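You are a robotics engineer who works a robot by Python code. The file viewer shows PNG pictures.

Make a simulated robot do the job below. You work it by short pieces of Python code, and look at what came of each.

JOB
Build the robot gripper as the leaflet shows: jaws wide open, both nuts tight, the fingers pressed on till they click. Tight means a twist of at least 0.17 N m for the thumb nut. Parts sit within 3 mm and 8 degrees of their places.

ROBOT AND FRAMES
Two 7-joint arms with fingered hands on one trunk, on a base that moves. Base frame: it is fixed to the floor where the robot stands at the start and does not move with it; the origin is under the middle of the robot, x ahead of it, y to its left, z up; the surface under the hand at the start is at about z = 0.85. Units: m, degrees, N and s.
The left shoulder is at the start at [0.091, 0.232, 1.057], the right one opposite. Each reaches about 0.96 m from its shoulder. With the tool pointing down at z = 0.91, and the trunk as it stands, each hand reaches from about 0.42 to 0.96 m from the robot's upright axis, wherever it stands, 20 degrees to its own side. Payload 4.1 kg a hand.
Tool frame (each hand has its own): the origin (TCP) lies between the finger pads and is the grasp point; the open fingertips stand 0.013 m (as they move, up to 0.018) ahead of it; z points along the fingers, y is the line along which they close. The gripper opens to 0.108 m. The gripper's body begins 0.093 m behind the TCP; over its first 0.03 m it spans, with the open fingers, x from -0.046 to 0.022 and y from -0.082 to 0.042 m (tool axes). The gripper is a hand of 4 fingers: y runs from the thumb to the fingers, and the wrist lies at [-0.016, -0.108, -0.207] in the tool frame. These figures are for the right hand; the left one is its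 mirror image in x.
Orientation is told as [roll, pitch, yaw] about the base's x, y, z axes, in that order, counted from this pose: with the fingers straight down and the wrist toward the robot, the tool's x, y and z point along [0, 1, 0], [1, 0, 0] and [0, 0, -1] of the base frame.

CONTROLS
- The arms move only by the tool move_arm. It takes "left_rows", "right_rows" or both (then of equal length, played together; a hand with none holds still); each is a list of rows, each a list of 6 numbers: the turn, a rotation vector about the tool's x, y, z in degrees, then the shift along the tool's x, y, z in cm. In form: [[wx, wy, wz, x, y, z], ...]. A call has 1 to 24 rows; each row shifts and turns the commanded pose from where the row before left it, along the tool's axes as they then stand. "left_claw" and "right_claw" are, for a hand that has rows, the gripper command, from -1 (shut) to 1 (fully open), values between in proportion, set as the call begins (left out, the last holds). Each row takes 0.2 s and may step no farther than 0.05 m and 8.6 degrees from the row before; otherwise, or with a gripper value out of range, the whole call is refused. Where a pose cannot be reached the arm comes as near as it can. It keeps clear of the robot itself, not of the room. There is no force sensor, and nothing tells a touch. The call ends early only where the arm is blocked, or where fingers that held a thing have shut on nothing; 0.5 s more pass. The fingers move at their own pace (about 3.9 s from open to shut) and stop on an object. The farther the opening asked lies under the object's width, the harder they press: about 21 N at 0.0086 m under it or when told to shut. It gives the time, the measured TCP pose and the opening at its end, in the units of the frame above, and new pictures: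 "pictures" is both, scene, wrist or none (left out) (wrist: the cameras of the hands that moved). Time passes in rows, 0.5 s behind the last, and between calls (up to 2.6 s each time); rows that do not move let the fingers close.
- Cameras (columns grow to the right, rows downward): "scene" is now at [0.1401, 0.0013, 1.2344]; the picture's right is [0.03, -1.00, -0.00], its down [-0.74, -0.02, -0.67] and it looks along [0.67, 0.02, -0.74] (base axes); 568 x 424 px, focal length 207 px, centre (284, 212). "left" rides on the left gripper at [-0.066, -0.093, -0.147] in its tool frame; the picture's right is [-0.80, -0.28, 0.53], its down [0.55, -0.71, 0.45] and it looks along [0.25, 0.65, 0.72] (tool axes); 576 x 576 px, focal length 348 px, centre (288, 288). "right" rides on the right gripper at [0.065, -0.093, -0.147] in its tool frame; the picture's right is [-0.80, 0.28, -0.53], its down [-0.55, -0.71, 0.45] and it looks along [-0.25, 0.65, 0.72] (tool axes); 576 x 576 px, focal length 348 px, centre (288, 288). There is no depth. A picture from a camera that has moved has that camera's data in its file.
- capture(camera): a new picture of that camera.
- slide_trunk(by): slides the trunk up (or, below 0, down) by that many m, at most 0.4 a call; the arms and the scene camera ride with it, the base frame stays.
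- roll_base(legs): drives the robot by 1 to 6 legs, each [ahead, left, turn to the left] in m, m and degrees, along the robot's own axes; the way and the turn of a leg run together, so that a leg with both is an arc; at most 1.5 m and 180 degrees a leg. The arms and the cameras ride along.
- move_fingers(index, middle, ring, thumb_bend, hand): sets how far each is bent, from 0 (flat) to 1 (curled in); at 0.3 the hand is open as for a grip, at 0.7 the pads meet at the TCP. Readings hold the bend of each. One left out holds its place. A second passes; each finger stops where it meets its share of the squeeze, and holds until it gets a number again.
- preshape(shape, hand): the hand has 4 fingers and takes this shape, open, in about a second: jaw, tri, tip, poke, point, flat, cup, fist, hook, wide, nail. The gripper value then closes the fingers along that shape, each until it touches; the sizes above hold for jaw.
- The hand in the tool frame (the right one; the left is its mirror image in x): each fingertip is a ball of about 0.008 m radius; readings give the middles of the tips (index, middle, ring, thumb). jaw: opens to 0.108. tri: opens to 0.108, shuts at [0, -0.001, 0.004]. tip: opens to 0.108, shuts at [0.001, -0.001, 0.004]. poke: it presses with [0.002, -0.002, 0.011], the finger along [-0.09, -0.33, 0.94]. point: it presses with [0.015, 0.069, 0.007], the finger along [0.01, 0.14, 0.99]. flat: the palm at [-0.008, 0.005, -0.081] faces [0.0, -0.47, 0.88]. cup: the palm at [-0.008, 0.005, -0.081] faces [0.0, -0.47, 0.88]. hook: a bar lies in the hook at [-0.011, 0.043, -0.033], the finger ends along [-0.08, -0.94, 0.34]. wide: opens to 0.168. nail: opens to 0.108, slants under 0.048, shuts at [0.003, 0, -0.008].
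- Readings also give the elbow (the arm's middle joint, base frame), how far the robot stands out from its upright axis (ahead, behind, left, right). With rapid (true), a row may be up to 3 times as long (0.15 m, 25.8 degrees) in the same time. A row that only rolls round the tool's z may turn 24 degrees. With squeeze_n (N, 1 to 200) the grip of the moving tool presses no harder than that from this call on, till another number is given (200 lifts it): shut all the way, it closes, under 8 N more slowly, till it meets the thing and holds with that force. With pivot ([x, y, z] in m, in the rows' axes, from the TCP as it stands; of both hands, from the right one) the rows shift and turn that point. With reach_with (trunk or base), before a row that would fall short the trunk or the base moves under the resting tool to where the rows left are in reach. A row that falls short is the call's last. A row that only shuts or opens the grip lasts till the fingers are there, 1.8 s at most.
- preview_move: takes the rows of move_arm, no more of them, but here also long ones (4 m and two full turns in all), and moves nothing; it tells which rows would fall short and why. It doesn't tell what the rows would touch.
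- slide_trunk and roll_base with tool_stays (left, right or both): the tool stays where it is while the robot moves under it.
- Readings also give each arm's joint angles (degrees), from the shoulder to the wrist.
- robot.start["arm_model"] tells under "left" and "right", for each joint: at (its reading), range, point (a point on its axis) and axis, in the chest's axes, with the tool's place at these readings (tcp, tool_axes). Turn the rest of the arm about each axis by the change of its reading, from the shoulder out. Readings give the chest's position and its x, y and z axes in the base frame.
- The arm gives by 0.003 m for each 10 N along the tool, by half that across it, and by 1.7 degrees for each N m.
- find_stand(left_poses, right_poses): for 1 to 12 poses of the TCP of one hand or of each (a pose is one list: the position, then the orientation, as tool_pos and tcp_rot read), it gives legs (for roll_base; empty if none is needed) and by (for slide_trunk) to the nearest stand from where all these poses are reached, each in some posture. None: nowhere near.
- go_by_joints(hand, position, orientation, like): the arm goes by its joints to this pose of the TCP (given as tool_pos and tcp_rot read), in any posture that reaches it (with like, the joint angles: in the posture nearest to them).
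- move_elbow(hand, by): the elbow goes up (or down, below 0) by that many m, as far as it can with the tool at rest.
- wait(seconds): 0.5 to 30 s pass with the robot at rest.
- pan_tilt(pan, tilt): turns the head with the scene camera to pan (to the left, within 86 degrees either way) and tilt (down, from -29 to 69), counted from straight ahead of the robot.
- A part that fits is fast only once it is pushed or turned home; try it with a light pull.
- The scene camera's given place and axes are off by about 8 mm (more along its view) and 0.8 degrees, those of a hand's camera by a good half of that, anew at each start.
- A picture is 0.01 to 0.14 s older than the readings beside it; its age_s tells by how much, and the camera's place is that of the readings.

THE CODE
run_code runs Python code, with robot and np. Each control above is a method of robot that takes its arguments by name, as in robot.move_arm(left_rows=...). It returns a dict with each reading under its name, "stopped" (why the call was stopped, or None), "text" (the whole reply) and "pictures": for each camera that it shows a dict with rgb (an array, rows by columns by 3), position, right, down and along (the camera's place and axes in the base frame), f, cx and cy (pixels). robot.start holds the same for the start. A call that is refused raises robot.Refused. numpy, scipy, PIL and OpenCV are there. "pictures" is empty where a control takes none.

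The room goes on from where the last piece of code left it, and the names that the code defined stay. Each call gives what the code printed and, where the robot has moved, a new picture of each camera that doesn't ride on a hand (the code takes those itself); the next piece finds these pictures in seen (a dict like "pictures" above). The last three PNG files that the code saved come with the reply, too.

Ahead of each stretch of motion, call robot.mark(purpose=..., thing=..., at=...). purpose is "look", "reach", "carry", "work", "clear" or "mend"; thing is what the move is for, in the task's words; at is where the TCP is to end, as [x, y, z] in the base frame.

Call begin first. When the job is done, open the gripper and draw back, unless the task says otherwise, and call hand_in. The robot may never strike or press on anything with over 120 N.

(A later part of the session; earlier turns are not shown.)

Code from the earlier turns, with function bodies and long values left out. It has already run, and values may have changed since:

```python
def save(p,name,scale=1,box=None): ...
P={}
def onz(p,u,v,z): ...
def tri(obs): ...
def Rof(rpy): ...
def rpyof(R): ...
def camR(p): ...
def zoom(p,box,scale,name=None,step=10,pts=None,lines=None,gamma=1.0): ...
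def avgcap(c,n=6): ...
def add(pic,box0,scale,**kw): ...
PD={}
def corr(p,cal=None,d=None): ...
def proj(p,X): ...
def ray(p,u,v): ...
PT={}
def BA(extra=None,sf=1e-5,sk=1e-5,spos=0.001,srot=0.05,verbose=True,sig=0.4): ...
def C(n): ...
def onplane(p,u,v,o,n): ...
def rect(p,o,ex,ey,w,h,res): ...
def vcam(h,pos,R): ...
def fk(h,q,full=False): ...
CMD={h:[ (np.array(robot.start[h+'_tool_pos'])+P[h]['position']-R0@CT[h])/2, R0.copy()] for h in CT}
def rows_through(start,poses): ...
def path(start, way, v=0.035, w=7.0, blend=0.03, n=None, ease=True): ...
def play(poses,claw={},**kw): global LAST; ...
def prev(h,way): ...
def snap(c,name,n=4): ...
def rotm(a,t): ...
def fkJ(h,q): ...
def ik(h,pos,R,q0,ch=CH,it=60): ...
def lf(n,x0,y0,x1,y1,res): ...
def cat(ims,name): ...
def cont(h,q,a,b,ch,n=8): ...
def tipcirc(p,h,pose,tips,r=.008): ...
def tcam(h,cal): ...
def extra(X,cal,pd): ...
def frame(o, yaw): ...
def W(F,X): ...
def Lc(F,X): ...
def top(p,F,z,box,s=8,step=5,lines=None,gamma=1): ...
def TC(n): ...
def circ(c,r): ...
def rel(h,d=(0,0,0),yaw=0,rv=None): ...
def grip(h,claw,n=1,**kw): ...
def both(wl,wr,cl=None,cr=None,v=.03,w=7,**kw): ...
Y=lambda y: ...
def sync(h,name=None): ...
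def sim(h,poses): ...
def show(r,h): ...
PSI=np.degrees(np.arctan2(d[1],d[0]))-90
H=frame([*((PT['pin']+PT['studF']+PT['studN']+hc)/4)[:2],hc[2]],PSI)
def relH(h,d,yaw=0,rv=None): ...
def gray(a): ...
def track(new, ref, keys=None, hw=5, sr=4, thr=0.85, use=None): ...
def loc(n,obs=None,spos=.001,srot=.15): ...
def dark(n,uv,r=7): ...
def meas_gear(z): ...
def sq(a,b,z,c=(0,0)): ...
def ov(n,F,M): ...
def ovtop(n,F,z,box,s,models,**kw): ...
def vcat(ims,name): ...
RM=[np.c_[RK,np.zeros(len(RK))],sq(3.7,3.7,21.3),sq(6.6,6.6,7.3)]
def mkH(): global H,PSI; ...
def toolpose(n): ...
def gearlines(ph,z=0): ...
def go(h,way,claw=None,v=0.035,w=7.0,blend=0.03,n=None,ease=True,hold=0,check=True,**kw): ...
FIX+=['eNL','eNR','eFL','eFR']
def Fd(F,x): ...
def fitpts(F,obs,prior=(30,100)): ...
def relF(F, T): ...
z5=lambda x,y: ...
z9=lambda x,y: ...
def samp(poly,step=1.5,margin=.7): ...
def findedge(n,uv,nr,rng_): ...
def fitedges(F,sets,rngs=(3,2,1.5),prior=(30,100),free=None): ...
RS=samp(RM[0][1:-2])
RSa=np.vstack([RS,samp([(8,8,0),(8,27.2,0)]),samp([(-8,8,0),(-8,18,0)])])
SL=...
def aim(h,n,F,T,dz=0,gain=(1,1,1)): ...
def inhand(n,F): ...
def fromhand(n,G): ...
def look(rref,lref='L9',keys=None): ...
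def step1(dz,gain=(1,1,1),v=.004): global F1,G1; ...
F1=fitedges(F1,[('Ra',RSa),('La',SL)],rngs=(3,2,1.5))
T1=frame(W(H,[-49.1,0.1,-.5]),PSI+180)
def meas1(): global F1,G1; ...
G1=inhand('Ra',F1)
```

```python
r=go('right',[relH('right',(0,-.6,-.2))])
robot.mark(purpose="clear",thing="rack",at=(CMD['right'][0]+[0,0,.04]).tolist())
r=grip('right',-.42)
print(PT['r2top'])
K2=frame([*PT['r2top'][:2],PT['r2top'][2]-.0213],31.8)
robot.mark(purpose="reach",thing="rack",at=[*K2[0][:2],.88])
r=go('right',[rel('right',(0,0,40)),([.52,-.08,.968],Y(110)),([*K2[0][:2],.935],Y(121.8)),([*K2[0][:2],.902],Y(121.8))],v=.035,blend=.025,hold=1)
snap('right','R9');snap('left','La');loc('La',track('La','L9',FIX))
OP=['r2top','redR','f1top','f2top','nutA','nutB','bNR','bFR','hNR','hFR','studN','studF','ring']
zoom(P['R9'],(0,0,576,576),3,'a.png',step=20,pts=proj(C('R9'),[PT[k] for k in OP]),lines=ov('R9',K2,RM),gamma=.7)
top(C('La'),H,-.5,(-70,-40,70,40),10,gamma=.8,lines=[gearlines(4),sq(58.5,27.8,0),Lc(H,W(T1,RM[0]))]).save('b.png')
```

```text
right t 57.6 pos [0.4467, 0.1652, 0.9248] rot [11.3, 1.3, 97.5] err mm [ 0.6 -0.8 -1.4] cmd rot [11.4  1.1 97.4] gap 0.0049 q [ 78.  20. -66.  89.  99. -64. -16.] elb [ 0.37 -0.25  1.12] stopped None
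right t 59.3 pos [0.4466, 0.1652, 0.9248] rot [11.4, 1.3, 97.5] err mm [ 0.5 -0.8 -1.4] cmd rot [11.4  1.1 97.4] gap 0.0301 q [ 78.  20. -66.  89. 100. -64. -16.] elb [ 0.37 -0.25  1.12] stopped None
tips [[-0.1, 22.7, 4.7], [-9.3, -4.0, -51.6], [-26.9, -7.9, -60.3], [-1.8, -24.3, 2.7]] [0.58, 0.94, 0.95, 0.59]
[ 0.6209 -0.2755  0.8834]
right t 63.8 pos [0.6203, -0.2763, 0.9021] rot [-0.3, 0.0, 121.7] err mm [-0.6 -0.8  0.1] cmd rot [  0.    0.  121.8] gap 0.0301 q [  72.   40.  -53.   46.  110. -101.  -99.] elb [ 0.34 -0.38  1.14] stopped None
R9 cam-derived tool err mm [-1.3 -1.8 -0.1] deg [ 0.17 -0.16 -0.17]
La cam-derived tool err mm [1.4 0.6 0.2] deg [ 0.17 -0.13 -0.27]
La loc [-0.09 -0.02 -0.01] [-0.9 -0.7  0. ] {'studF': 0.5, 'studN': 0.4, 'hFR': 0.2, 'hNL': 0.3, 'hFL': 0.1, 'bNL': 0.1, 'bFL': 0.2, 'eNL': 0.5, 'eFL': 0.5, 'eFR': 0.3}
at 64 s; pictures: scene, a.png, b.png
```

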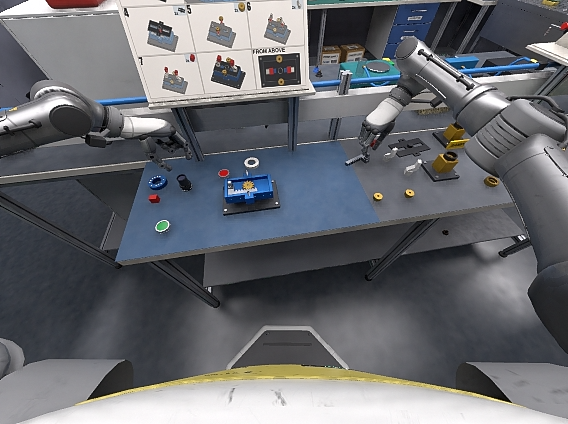

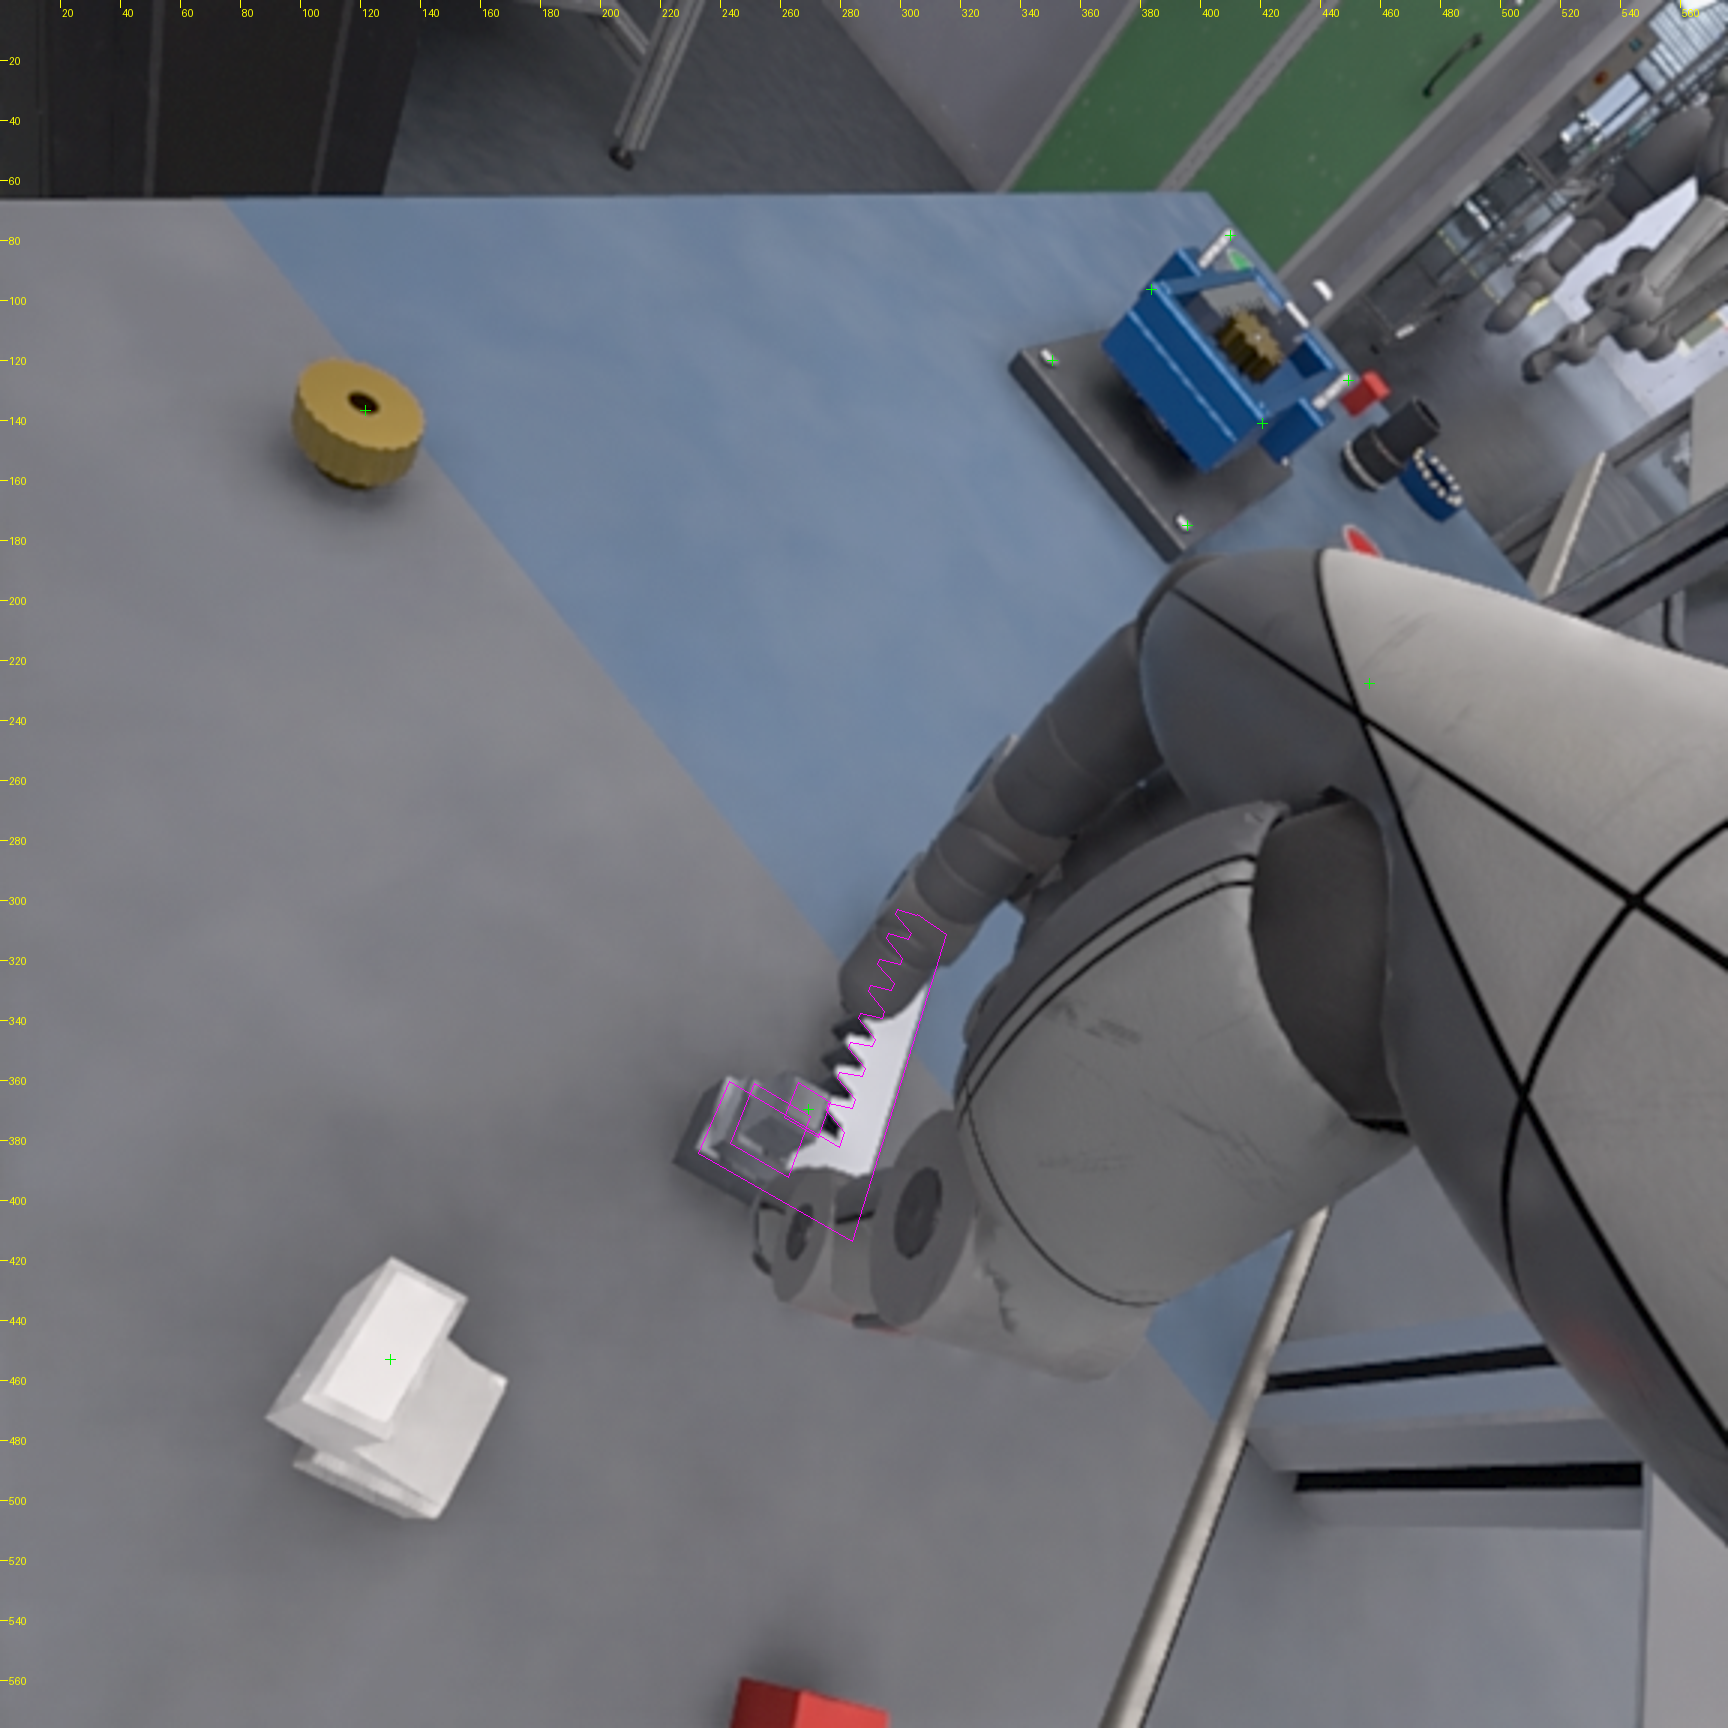

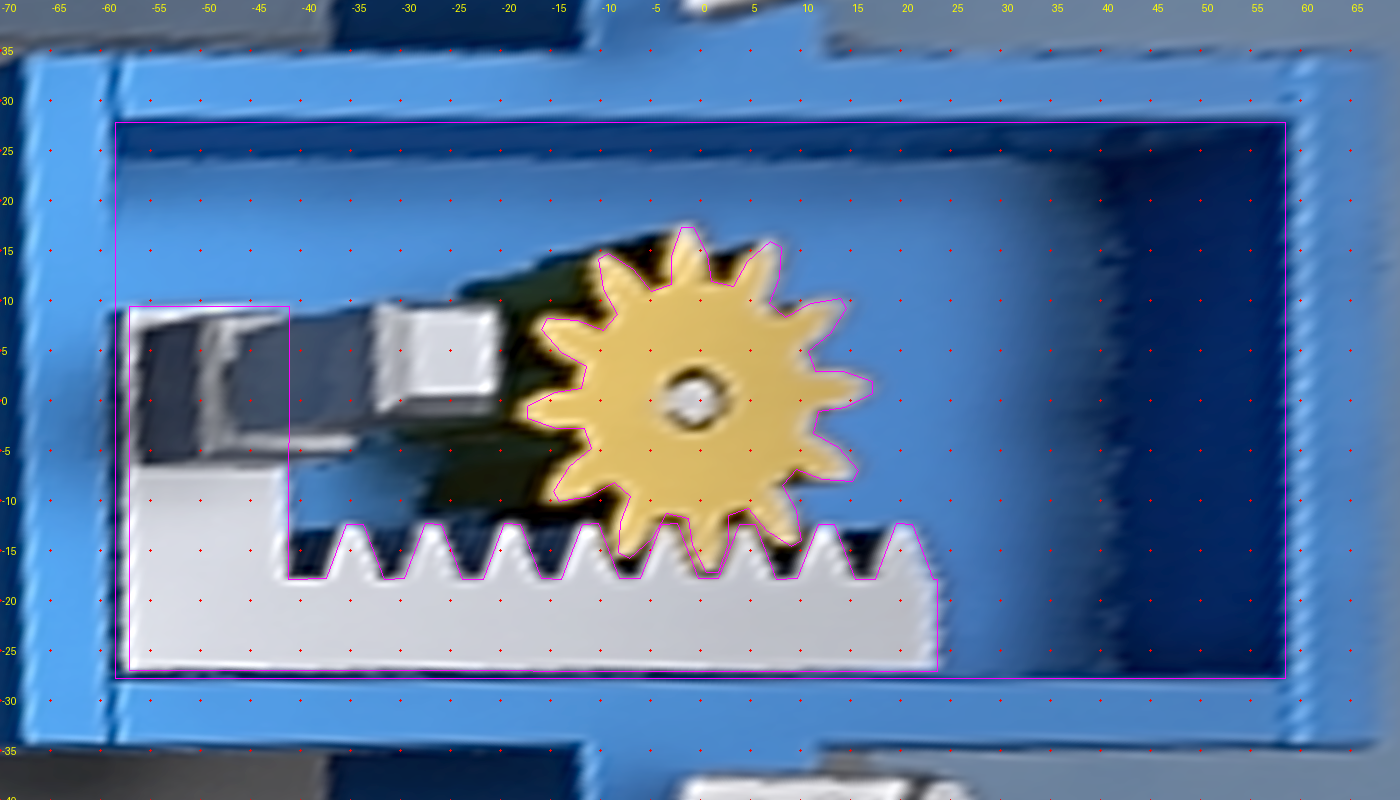

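```python
add('R9',(0,0),3,nutA=(364,404),f1top=(388,1346),r2top=(807,1104),bNR=(1048,355),bFR=(1184,521),studN=(1227,234),studF=(1346,377))
BA(extra,spos=.0012,srot=.12,verbose=False);mkH()
tp,tR=toolpose('R9');print(tp,rpyof(tR),'post top in tool',tR.T@(PT['r2top']-tp)*1000)
def toward(h,n,X,want):  # command that puts world point X at 'want' (mm, tool frame)
    tp,tR=toolpose(n);return (CMD[h][0]+X-tR@(np.array(want)/1000)-tp,CMD[h][1])
t=toward('right','R9',PT['r2top'],(.5,-1,-4));print((t[0]-CMD['right'][0])*1000)
r=go('right',[t],v=.012,hold=1)
snap('right','Ra');PD.pop('Ra',None);loc('Ra',track('Ra','R9',['nutA','f1top','bNR','bFR','r2top']))
tp,tR=toolpose('Ra');e=tR.T@(PT['r2top']-tp)*1000;print(e)
if abs(e[0]-.5)<1.3 and abs(e[2]+4)<2:
    r=grip('right',-1,n=3,squeeze_n=20)
    snap('right','Ra')
zoom(P['Ra'],(200,250,380,430),5,'a.png',gamma=.7)
```

```text
cost 83.0627538379595 345
scene [ 0.14 -0.54 -0.1 ] [-6.4 -4.8 12.6] [0. 0.] sd [0.12 0.12 0.1 ] [1.2 1.2 1.2] [0. 0.]
left [-0.21  0.05  0.03] [ 4.7  0.3 -8.5] [-0. -0.] sd [0.09 0.1  0.09] [0.6 0.6 0.9] [0. 0.]
right [-0.07  0.31 -0.21] [ 0.9 -0.   7.4] [-0. -0.] sd [0.1  0.1  0.09] [0.6 0.6 0.9] [0. 0.]
[0.4524 0.1163 0.911 ] 9.797094281171667
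[ 0.6204 -0.2773  0.9018] [ -0.2426  -0.0698 121.5257] post top in tool [-1.042   1.3521 18.2386]
[  0.1506   2.8836 -22.229 ]
right t 65.1 pos [0.6194, -0.2727, 0.879] rot [-0.3, -0.1, 121.6] err mm [-1.6 -0.1 -0.8] cmd rot [  0.    0.  121.8] gap 0.0301 q [  71.   38.  -53.   45.  109. -100. -101.] elb [ 0.34 -0.37  1.12] stopped None
Ra cam-derived tool err mm [-1.9 -0.6  1.6] deg [ 0.22 -0.17 -0.27]
Ra loc [-0.06 -0.08 -0.03] [ 0.9 -0.7 -0.8] {'nutA': 0.0, 'f1top': 0.0}
[ 0.4236 -1.5277 -3.096 ]
right t 67.2 pos [0.6194, -0.273, 0.8788] rot [-0.3, -0.1, 121.6] err mm [-1.6 -0.4 -1. ] cmd rot [  0.    0.  121.8] gap 0.0049 q [  71.   38.  -52.   45.  109. -100. -101.] elb [ 0.34 -0.38  1.13] stopped None
tips [[1.6, 9.3, 3.9], [-9.4, -4.0, -58.8], [-27.6, -6.0, -67.4], [1.0, -10.9, 3.0]] [0.69, 0.98, 1.0, 0.67]
Ra cam-derived tool err mm [-2.  -0.9  1.4] deg [ 0.25 -0.15 -0.26]
at 67 s; pictures: scene, a.png
```

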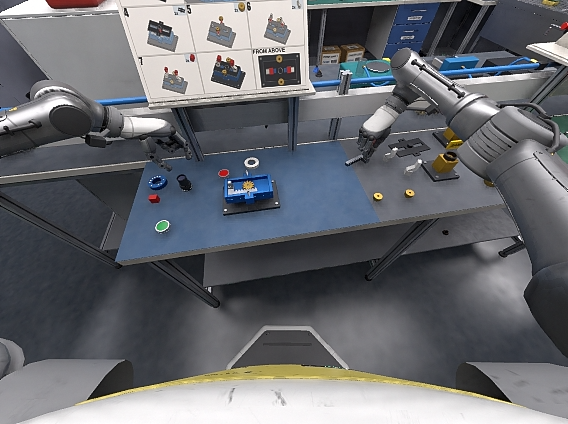

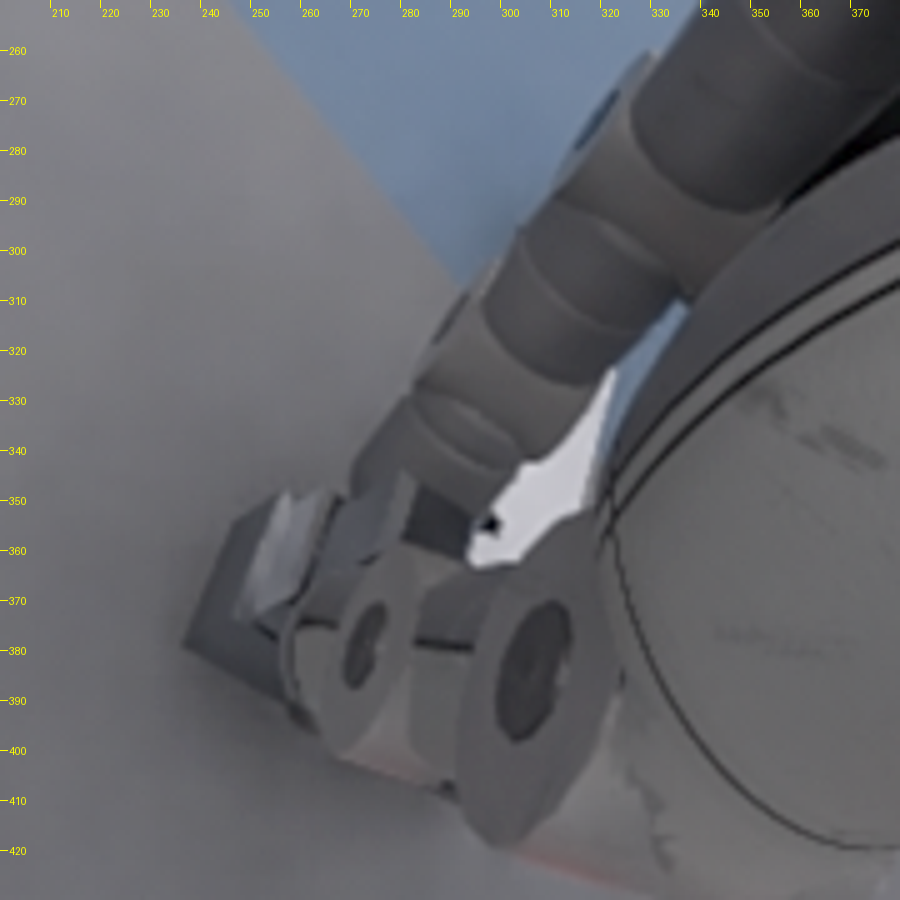

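```python
T2=frame(W(H,[48.6,0,-.5]),PSI)
robot.mark(purpose="carry",thing="rack",at=W(H,[47.6,.5,17]).tolist())
p0=CMD['right'][0]
r=go('right',[(p0+[0,0,.035],Y(121.8)),([.55,-.13,.965],Y(112)),(W(H,[46.5,1.3,60]),Y(PSI+90)),(W(H,[46.5,1.3,46]),Y(PSI+90))],v=.028,blend=.02,hold=1)
look('R8')
F2=frame(W(H,[48.6,0,28]),PSI)
zoom(P['La'],(370,60,540,230),8,'a.png',step=10,gamma=.7,lines=ov('La',F2,RM))
zoom(P['Ra'],(130,220,380,470),5,'b.png',step=20,pts=proj(C('Ra'),[PT[k] for k in FIX]),gamma=.7)
```

```text
right t 72.1 pos [0.4629, 0.0693, 0.9573] rot [-0.1, 0.0, 99.7] err mm [ 1.3 -1.4  0.3] cmd rot [ 0.   0.  99.8] gap 0.0046 q [ 74.  36. -62. 106.  94. -63. -19.] elb [ 0.35 -0.35  1.13] stopped None
La cam-derived tool err mm [1.5 1.  0. ] deg [ 0.15 -0.13 -0.27]
Ra cam-derived tool err mm [-0.2 -1.5  2.1] deg [ 0.05 -0.12 -0.1 ]
La loc [-0.08 -0.   -0.06] [-0.6 -0.9  0. ] {'studF': 0.6, 'studN': 0.3, 'hNL': 0.3, 'hFL': 0.0, 'bNL': 0.1, 'bFL': 0.1, 'eNL': 0.4, 'eFL': 0.2, 'eFR': 0.4}
Ra loc [-0.06 -0.03 -0.02] [ 0.1  0.4 -0.7] {'bNL': 0.1, 'eNL': 0.1, 'eNR': 0.2}
at 72 s; pictures: scene, a.png, b.png
```

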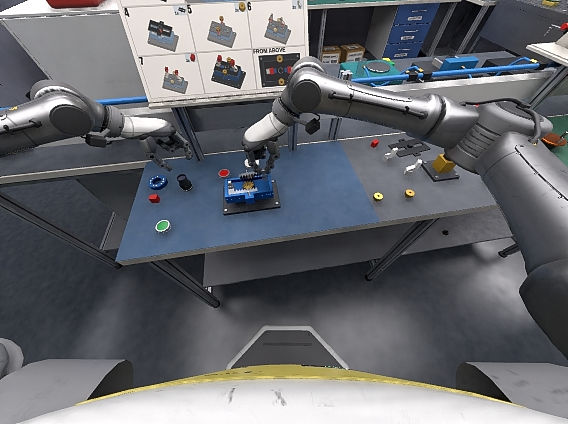

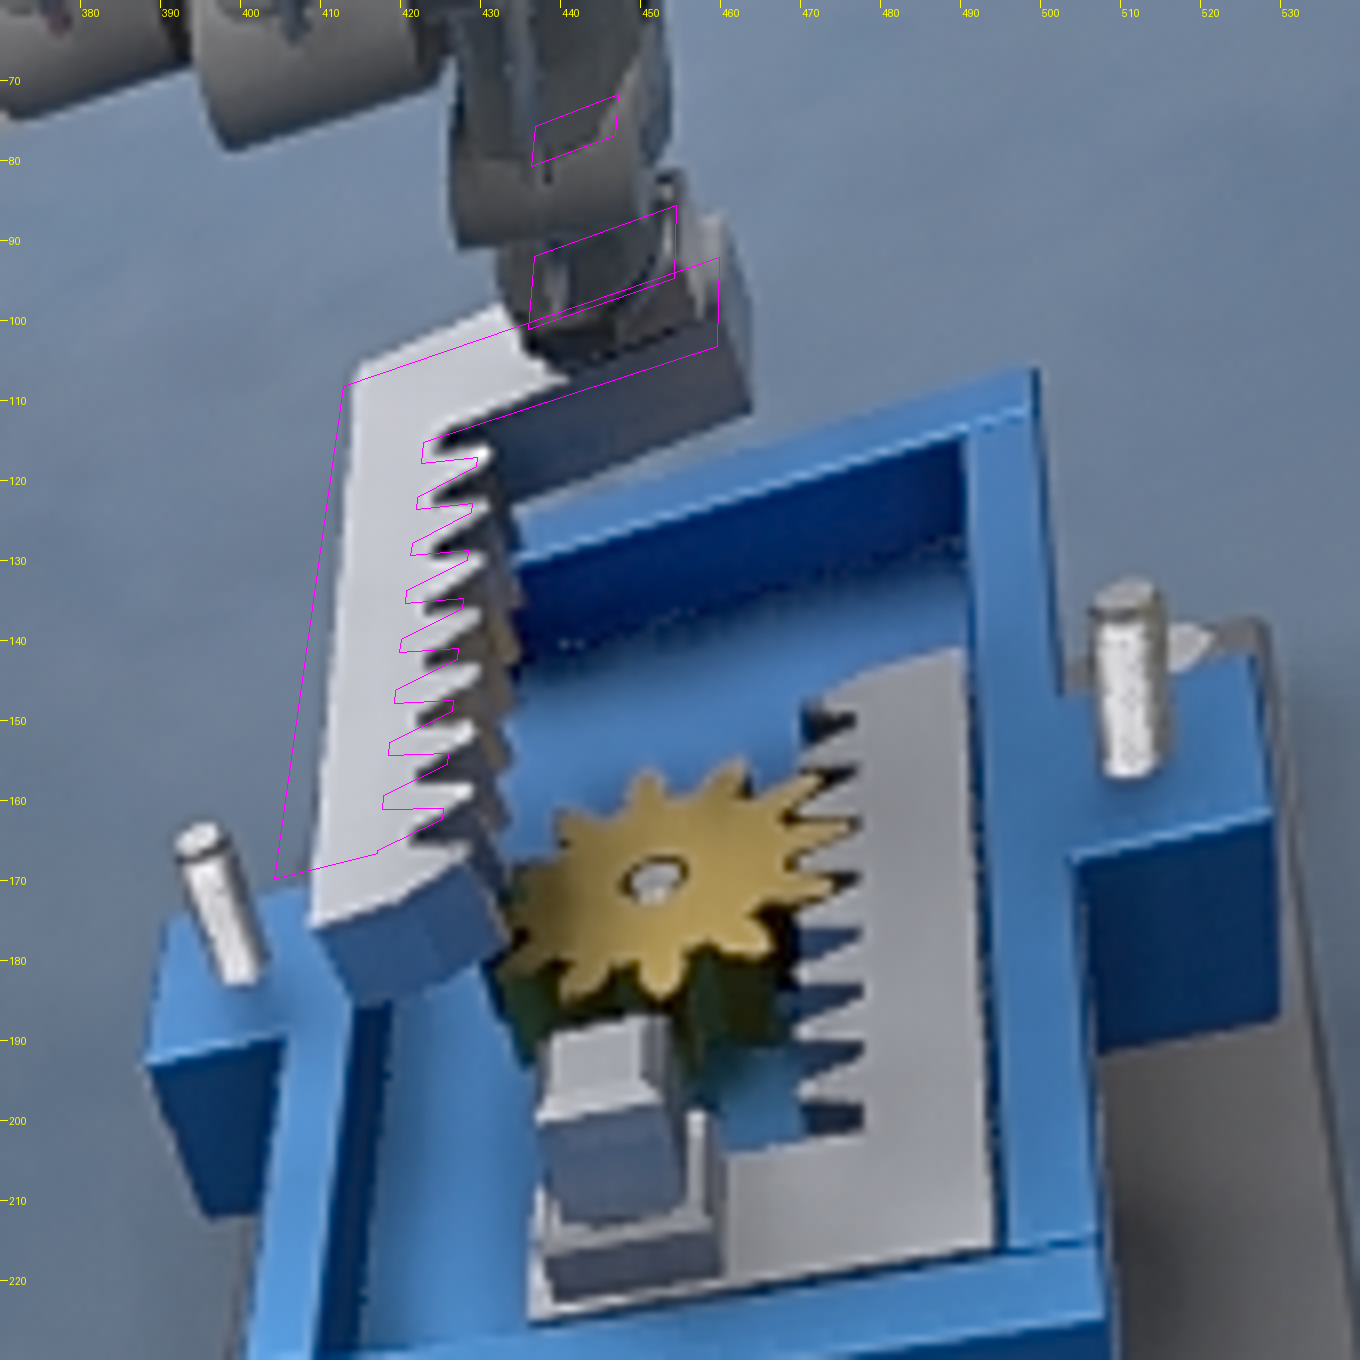

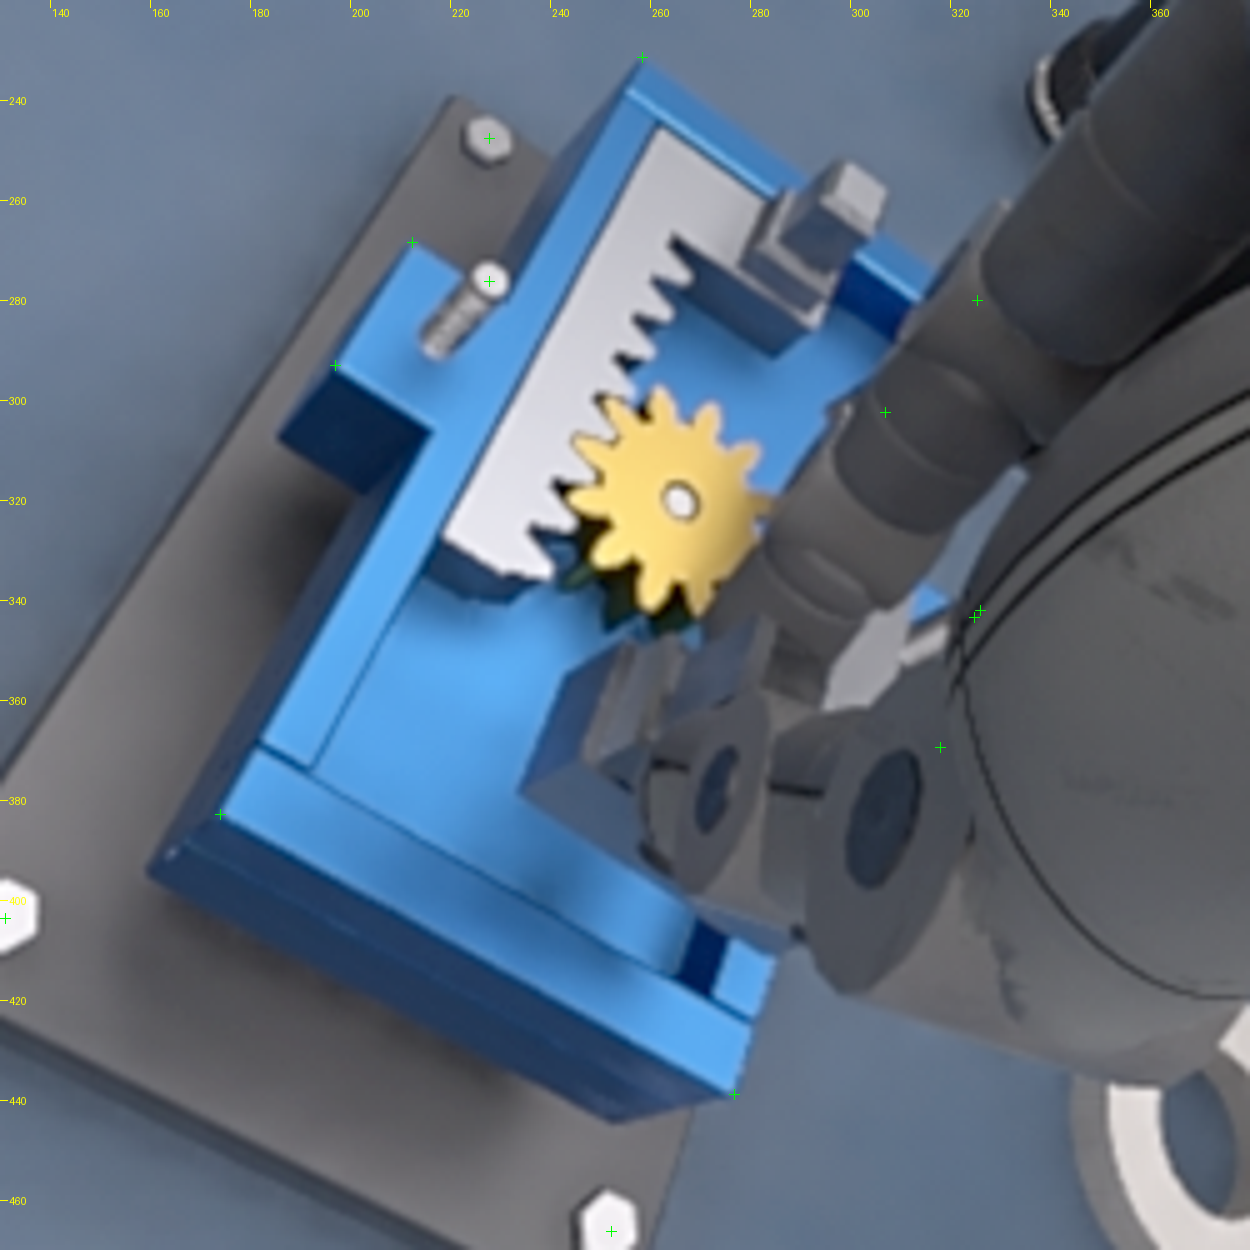

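```python
P['R10']=P['Ra'];PD['R10']=PD['Ra']
add('R10',(130,220),5,studN=(490,279),bNL=(489,137),hNL=(642,58),eNL=(412,242),eNR=(335,365),hNR=(222,814),hFR=(734,1093),bFR=(609,1228))
loc('R10')
z8=lambda x,y:(370+x/8,60+y/8);z5=lambda x,y:(130+x/5,220+y/5)
obs=[('La',(8,27.2,0),z8(354,364)),('La',(-72.8,27.2,0),z8(309,929)),('La',(-8,-9.3,-11.7),z8(753,410)),('La',(8,-9.3,0),z8(722,212)),('La',(-72.8,27.2,-11.7),z8(352,1011)),('La',(-8,18,0),z8(441,428)),('R10',(8,-9.3,-11.7),z5(519,790)),('R10',(-8,-9.3,-11.7),z5(565,678)),('R10',(8,-9.3,0),z5(581,757))]
F2=fitpts(F2,obs);print(relF(F2,T2))
SL2=np.vstack([samp([(8,14,0),(8,27.2,0)]),RS,samp([(-8,10,0),(-8,18,0)]),samp([(-8,-9.3,0),(-8,-9.3,-11.7),(-8,10,-11.7)]),samp([(-72.8,27.2,0),(-72.8,27.2,-11.7),(-72.8,18,-11.7)])])
SR2=np.vstack([samp([(-8,-9.3,-3),(-8,-9.3,-11.7),(8,-9.3,-11.7),(8,5,-11.7)],.7)])
F2=fitedges(F2,[('R10',SR2),('La',SL2)],rngs=(2,1.5,1.5));print(relF(F2,T2))
RM2=[RM[0],RM[1],np.array([(-8,-9.3,0),(-8,-9.3,-11.7),(8,-9.3,-11.7),(8,27.2,-11.7)]),np.array([(-8,-9.3,-11.7),(-8,15,-11.7)])]
cat([zoom(P['R10'],(210,290,350,430),6,lines=ov('R10',F2,RM2),gamma=.7),zoom(P['La'],(390,70,480,200),8,lines=ov('La',F2,RM2),gamma=.7)],'a.png')
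```

```text
R10 loc [-0.07 -0.1  -0.06] [-0.2  0.1 -0.4] {'studN': 0.4, 'bNL': 0.1, 'hNL': 0.1, 'eNL': 0.1, 'eNR': 0.1, 'hNR': 0.3, 'hFR': 0.2, 'bFR': 0.4}
res [-0.4  0.   0.1  0.1 -0.   0.1  0.1 -0.5 -0.1 -0.  -0.9  0.2 -0.2  0.6 -0.1 -0.9 -0.4 -0.1]
(array([ 0.4835, -1.056 , 31.4299]), array([-4.2734, -6.6281, -0.1779]))
edge fit n [54, 165] med 0.17
(array([ 0.7978, -0.956 , 31.0702]), array([-5.5533, -5.6525, -0.086 ]))
at 72 s; pictures: a.png
```

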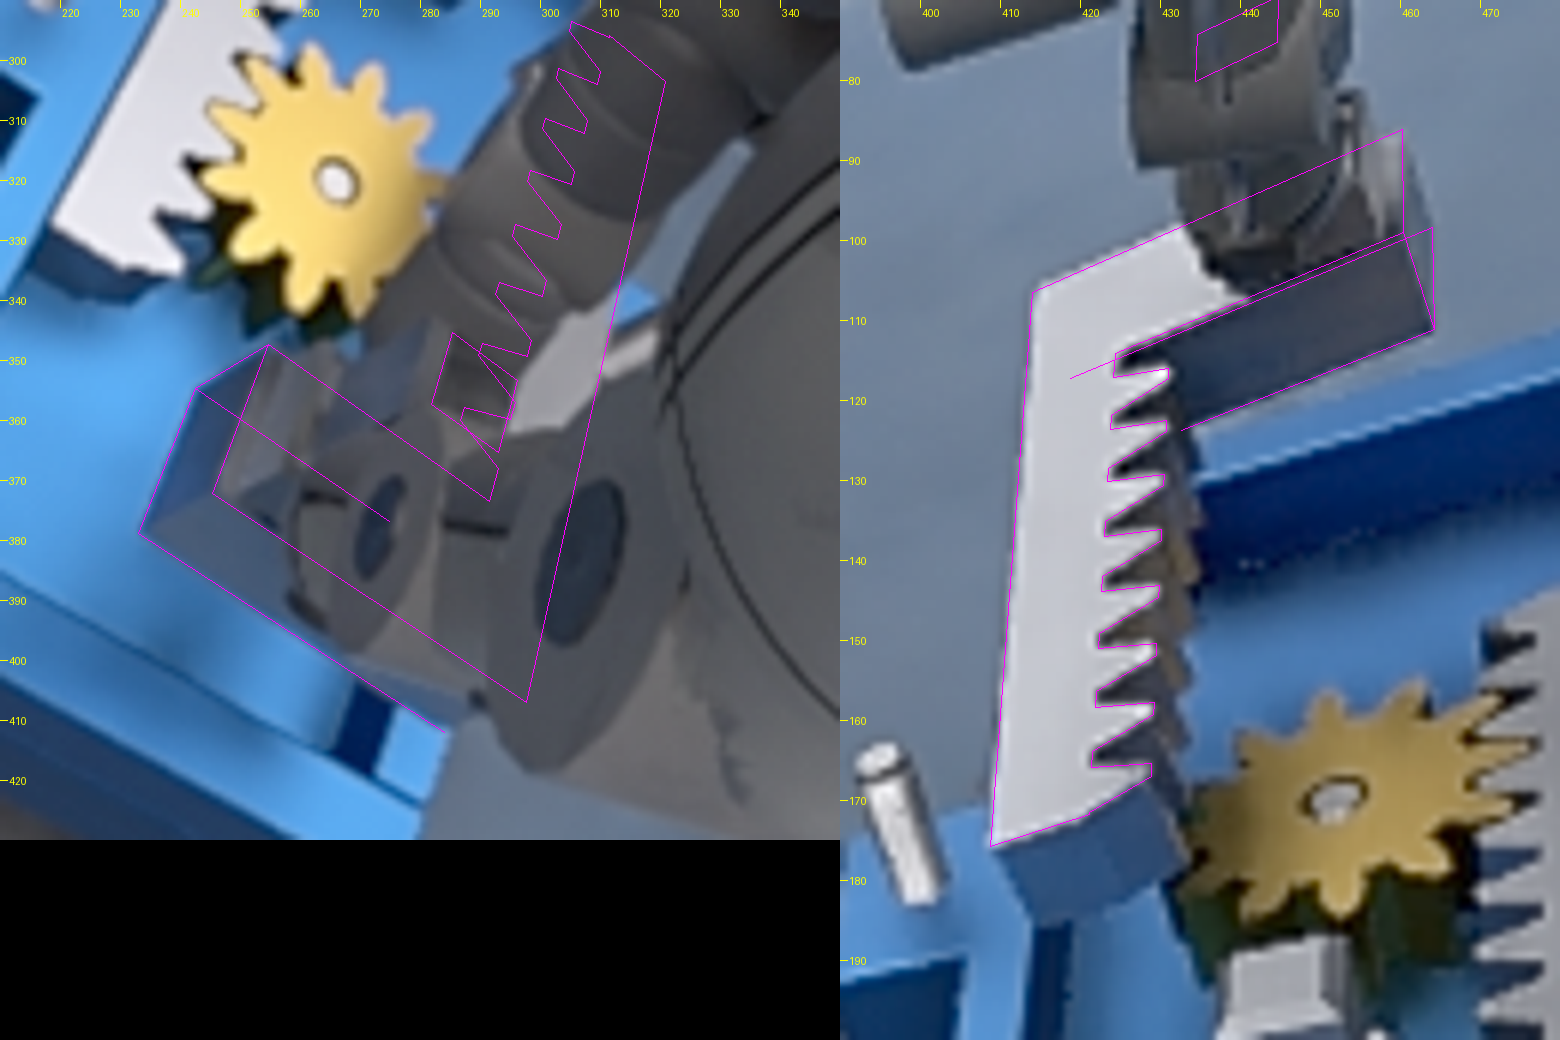

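```python
def meas2(prior=(30,100)):
    global F2
    look('R10')
    F2=fitedges(fromhand('Ra',G2),[('Ra',SR2),('La',SL2)],rngs=(3,2,1.5,1.5),prior=prior);print(relF(F2,T2),'in-hand change',relF(F2,fromhand('Ra',G2)))
    print('mesh point (bottom)',Lc(H,W(F2,[-50,15,-11.7]))-Lc(H,W(T2,[-50,15,-11.7])))
    cat([zoom(P['Ra'],(210,290,350,430),6,lines=ov('Ra',F2,RM2),gamma=.7),zoom(P['La'],(390,90,490,220),7,lines=ov('La',F2,RM2[:1]),gamma=.7)],'a.png')
G2=inhand('R10',F2)
r=go('right',[aim('right','R10',F2,T2,15.5)],v=.008,w=4,hold=2)
meas2()
```

```text
right t 73.8 pos [0.4606, 0.0686, 0.9433] rot [-5.4, -5.6, 100.0] err mm [-0.5 -1.1  1.7] cmd rot [ -5.6  -5.6 100.2] gap 0.0043 q [ 69.  38. -61. 111.  88. -56. -21.] elb [ 0.34 -0.37  1.11] stopped None
La cam-derived tool err mm [1.5 1.  0.1] deg [ 0.16 -0.13 -0.27]
Ra cam-derived tool err mm [-1.5 -1.6  1.6] deg [ 0.03 -0.   -0.19]
La loc [-0.09 -0.03 -0.09] [-0.7 -0.8 -0. ] {'studF': 0.7, 'hNL': 0.2, 'hFL': 0.0, 'bNL': 0.2, 'bFL': 0.1, 'eNL': 0.3, 'eFL': 0.3, 'eFR': 0.4}
Ra loc [-0.03 -0.04 -0.11] [ 0.9 -0.3 -0.2] {'bNL': 0.1, 'eNL': 0.1, 'eNR': 0.2, 'hNR': 0.1, 'hFR': 0.3, 'bFR': 0.3}
edge fit n [50, 162] med 0.19
(array([ 0.7739, -0.5652, 15.0005]), array([-1.0869,  0.3871,  0.2703])) in-hand change (array([ 0.2808, -0.1912, -0.1944]), array([-0.925 ,  0.3548,  0.3798]))
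mesh point (bottom) [ 0.6254 -1.0228 15.0586]
at 74 s; pictures: scene, a.png
```

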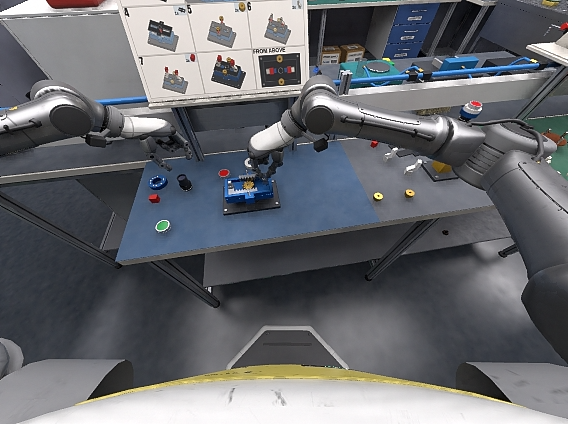

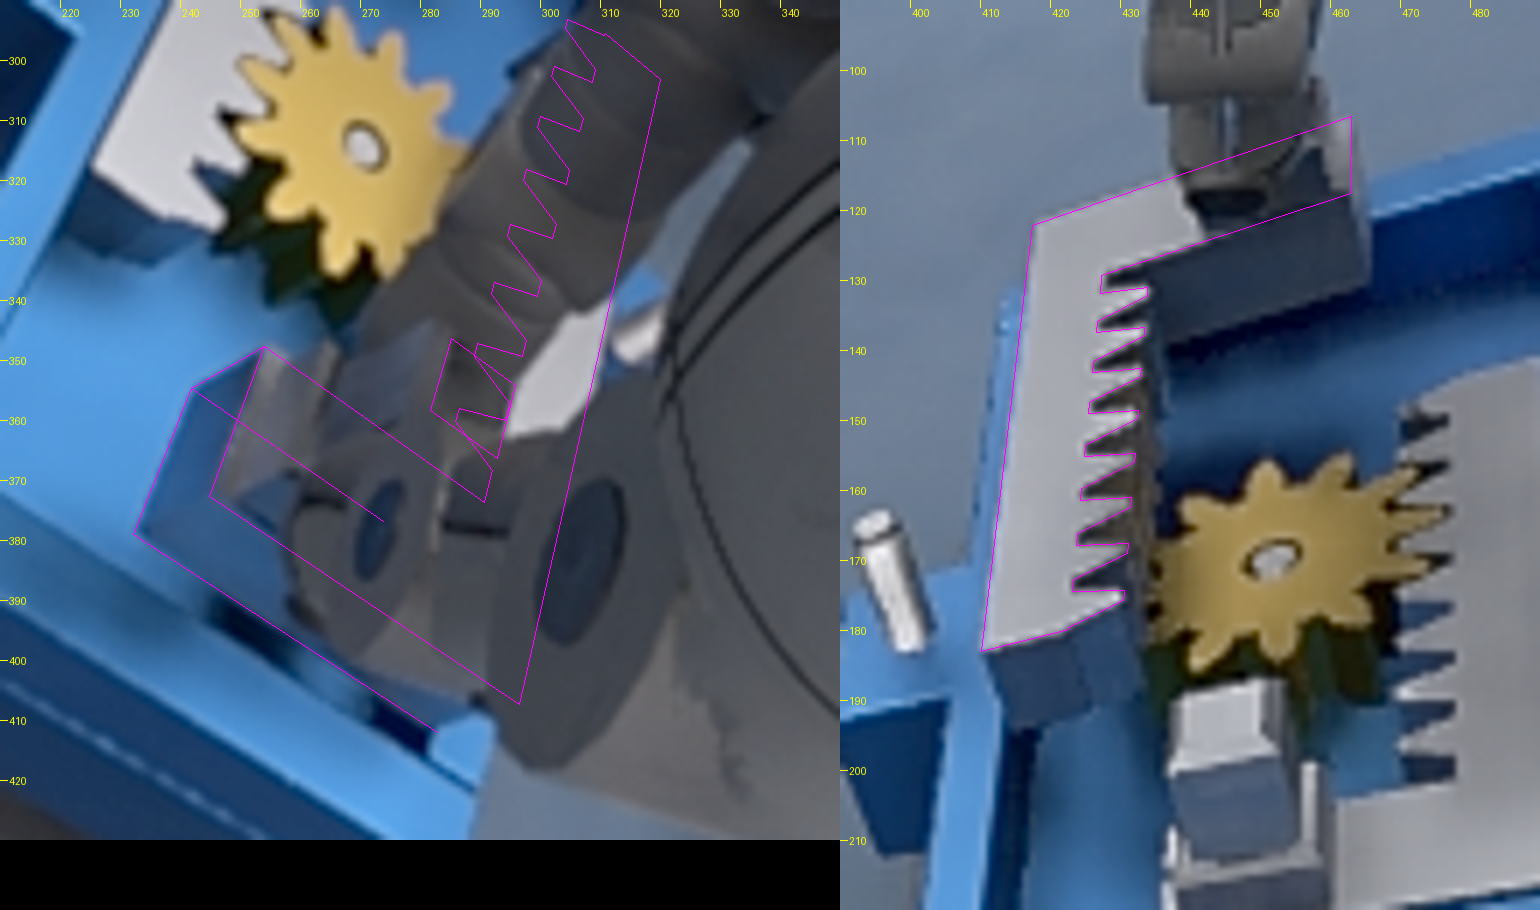

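```python
G2=inhand('Ra',F2)
r=go('right',[relH('right',(-.45,.65,-2),yaw=-.2)],hold=1)
meas2(prior=(1,3))
```

```text
right t 74.7 pos [0.4621, 0.0679, 0.9385] rot [-5.4, -5.6, 100.0] err mm [ 0.5 -2.3 -1.1] cmd rot [ -5.6  -5.6 100. ] gap 0.0037 q [ 69.  38. -61. 111.  88. -56. -21.] elb [ 0.34 -0.37  1.1 ] stopped None
La cam-derived tool err mm [1.4 0.9 0.1] deg [ 0.16 -0.13 -0.27]
Ra cam-derived tool err mm [-0.6 -2.4  0.8] deg [0.11 0.11 0.02]
La loc [-0.08 -0.04 -0.08] [-0.6 -0.8 -0.1] {'studF': 0.7, 'hNL': 0.2, 'hFL': 0.0, 'bNL': 0.2, 'bFL': 0.1, 'eNL': 0.3, 'eFL': 0.4, 'eFR': 0.4}
Ra loc [-0.08 -0.09 -0.1 ] [-0.1  0.5  0.2] {'bNL': 0.1, 'eNL': 0.1, 'eNR': 0.2, 'hNR': 0.2, 'hFR': 0.3, 'bFR': 0.4}
edge fit n [54, 165] med 0.18
(array([ 0.2313, -0.0155, 12.4202]), array([-0.6929,  0.3831,  0.2165])) in-hand change (array([-0.0764,  0.015 , -0.1577]), array([ 0.4581, -0.0425, -0.0744]))
mesh point (bottom) [ 0.0975 -0.3453 12.5756]
at 75 s; pictures: scene, a.png
```

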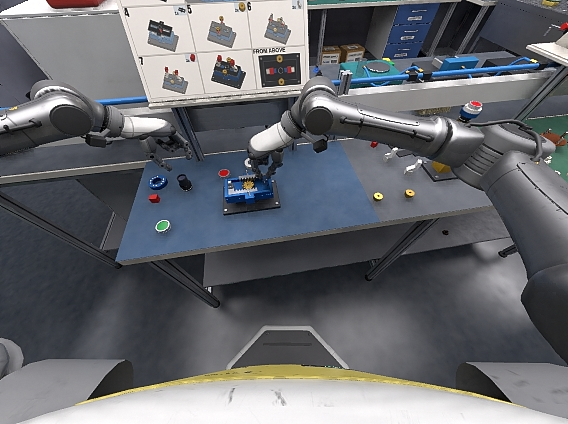

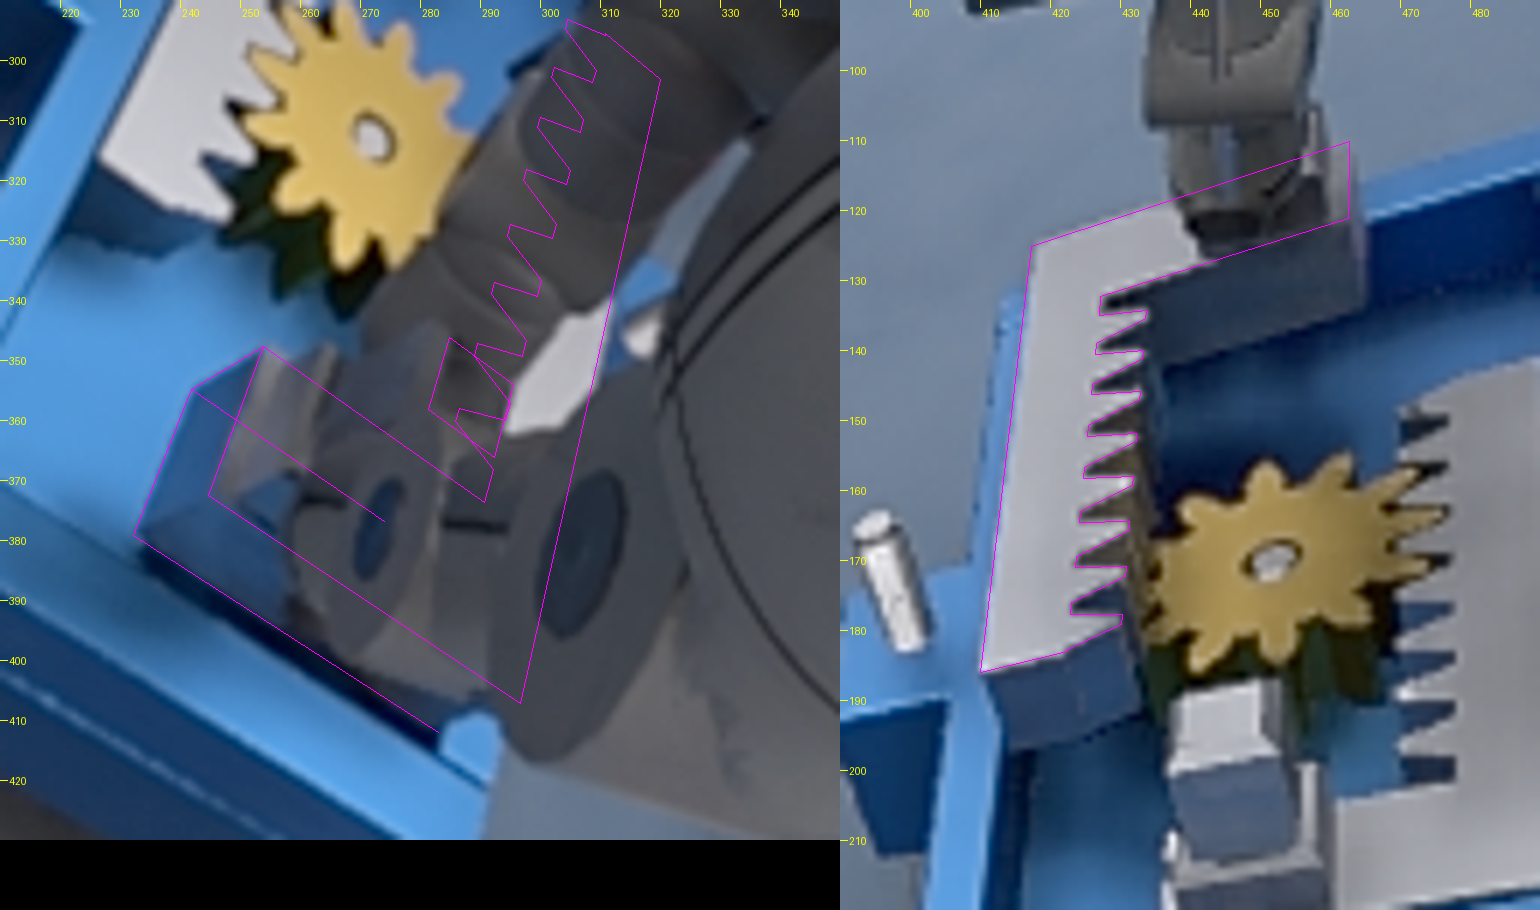

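```python
G2=inhand('Ra',F2)
r=play({'right':[relH('right',(0,.2,-1)),relH('right',(0,.2,-2.5)),relH('right',(0,.2,-4))]})
meas2(prior=(2,3))
```

```text
right t 75.8 pos [0.4619, 0.07, 0.9352] rot [-5.4, -5.6, 100.0] err mm [ 0.1 -0.2 -0.4] cmd rot [ -5.6  -5.6 100. ] gap 0.0037 q [ 68.  37. -62. 110.  88. -56. -21.] elb [ 0.34 -0.37  1.1 ] stopped None
La cam-derived tool err mm [1.5 1.1 0. ] deg [ 0.15 -0.13 -0.27]
Ra cam-derived tool err mm [-1.  -0.6  0.9] deg [ 0.14  0.15 -0.05]
La loc [-0.06  0.01 -0.17] [-0.2 -0.8  0.1] {'studF': 0.8, 'hFR': 0.5, 'hNL': 0.2, 'hFL': 0.1, 'bNL': 0.3, 'bFL': 0.1, 'eNL': 0.3, 'eFL': 0.2, 'eFR': 0.1}
Ra loc [-0.15 -0.11 -0.06] [ 0.7 -0.1 -0.4] {'bNL': 0.2, 'eNL': 0.1, 'eNR': 0.2, 'hNR': 0.2, 'hFR': 0.3, 'bFR': 0.5}
edge fit n [47, 160] med 0.14
(array([-0.1979,  0.4314,  7.243 ]), array([-0.2753,  0.335 , -0.0374])) in-hand change (array([ 0.5008, -0.3508, -0.6533]), array([ 0.4332, -0.0102, -0.2224]))
mesh point (bottom) [-0.2559  0.4084  7.4635]
at 76 s; pictures: scene, a.png
```

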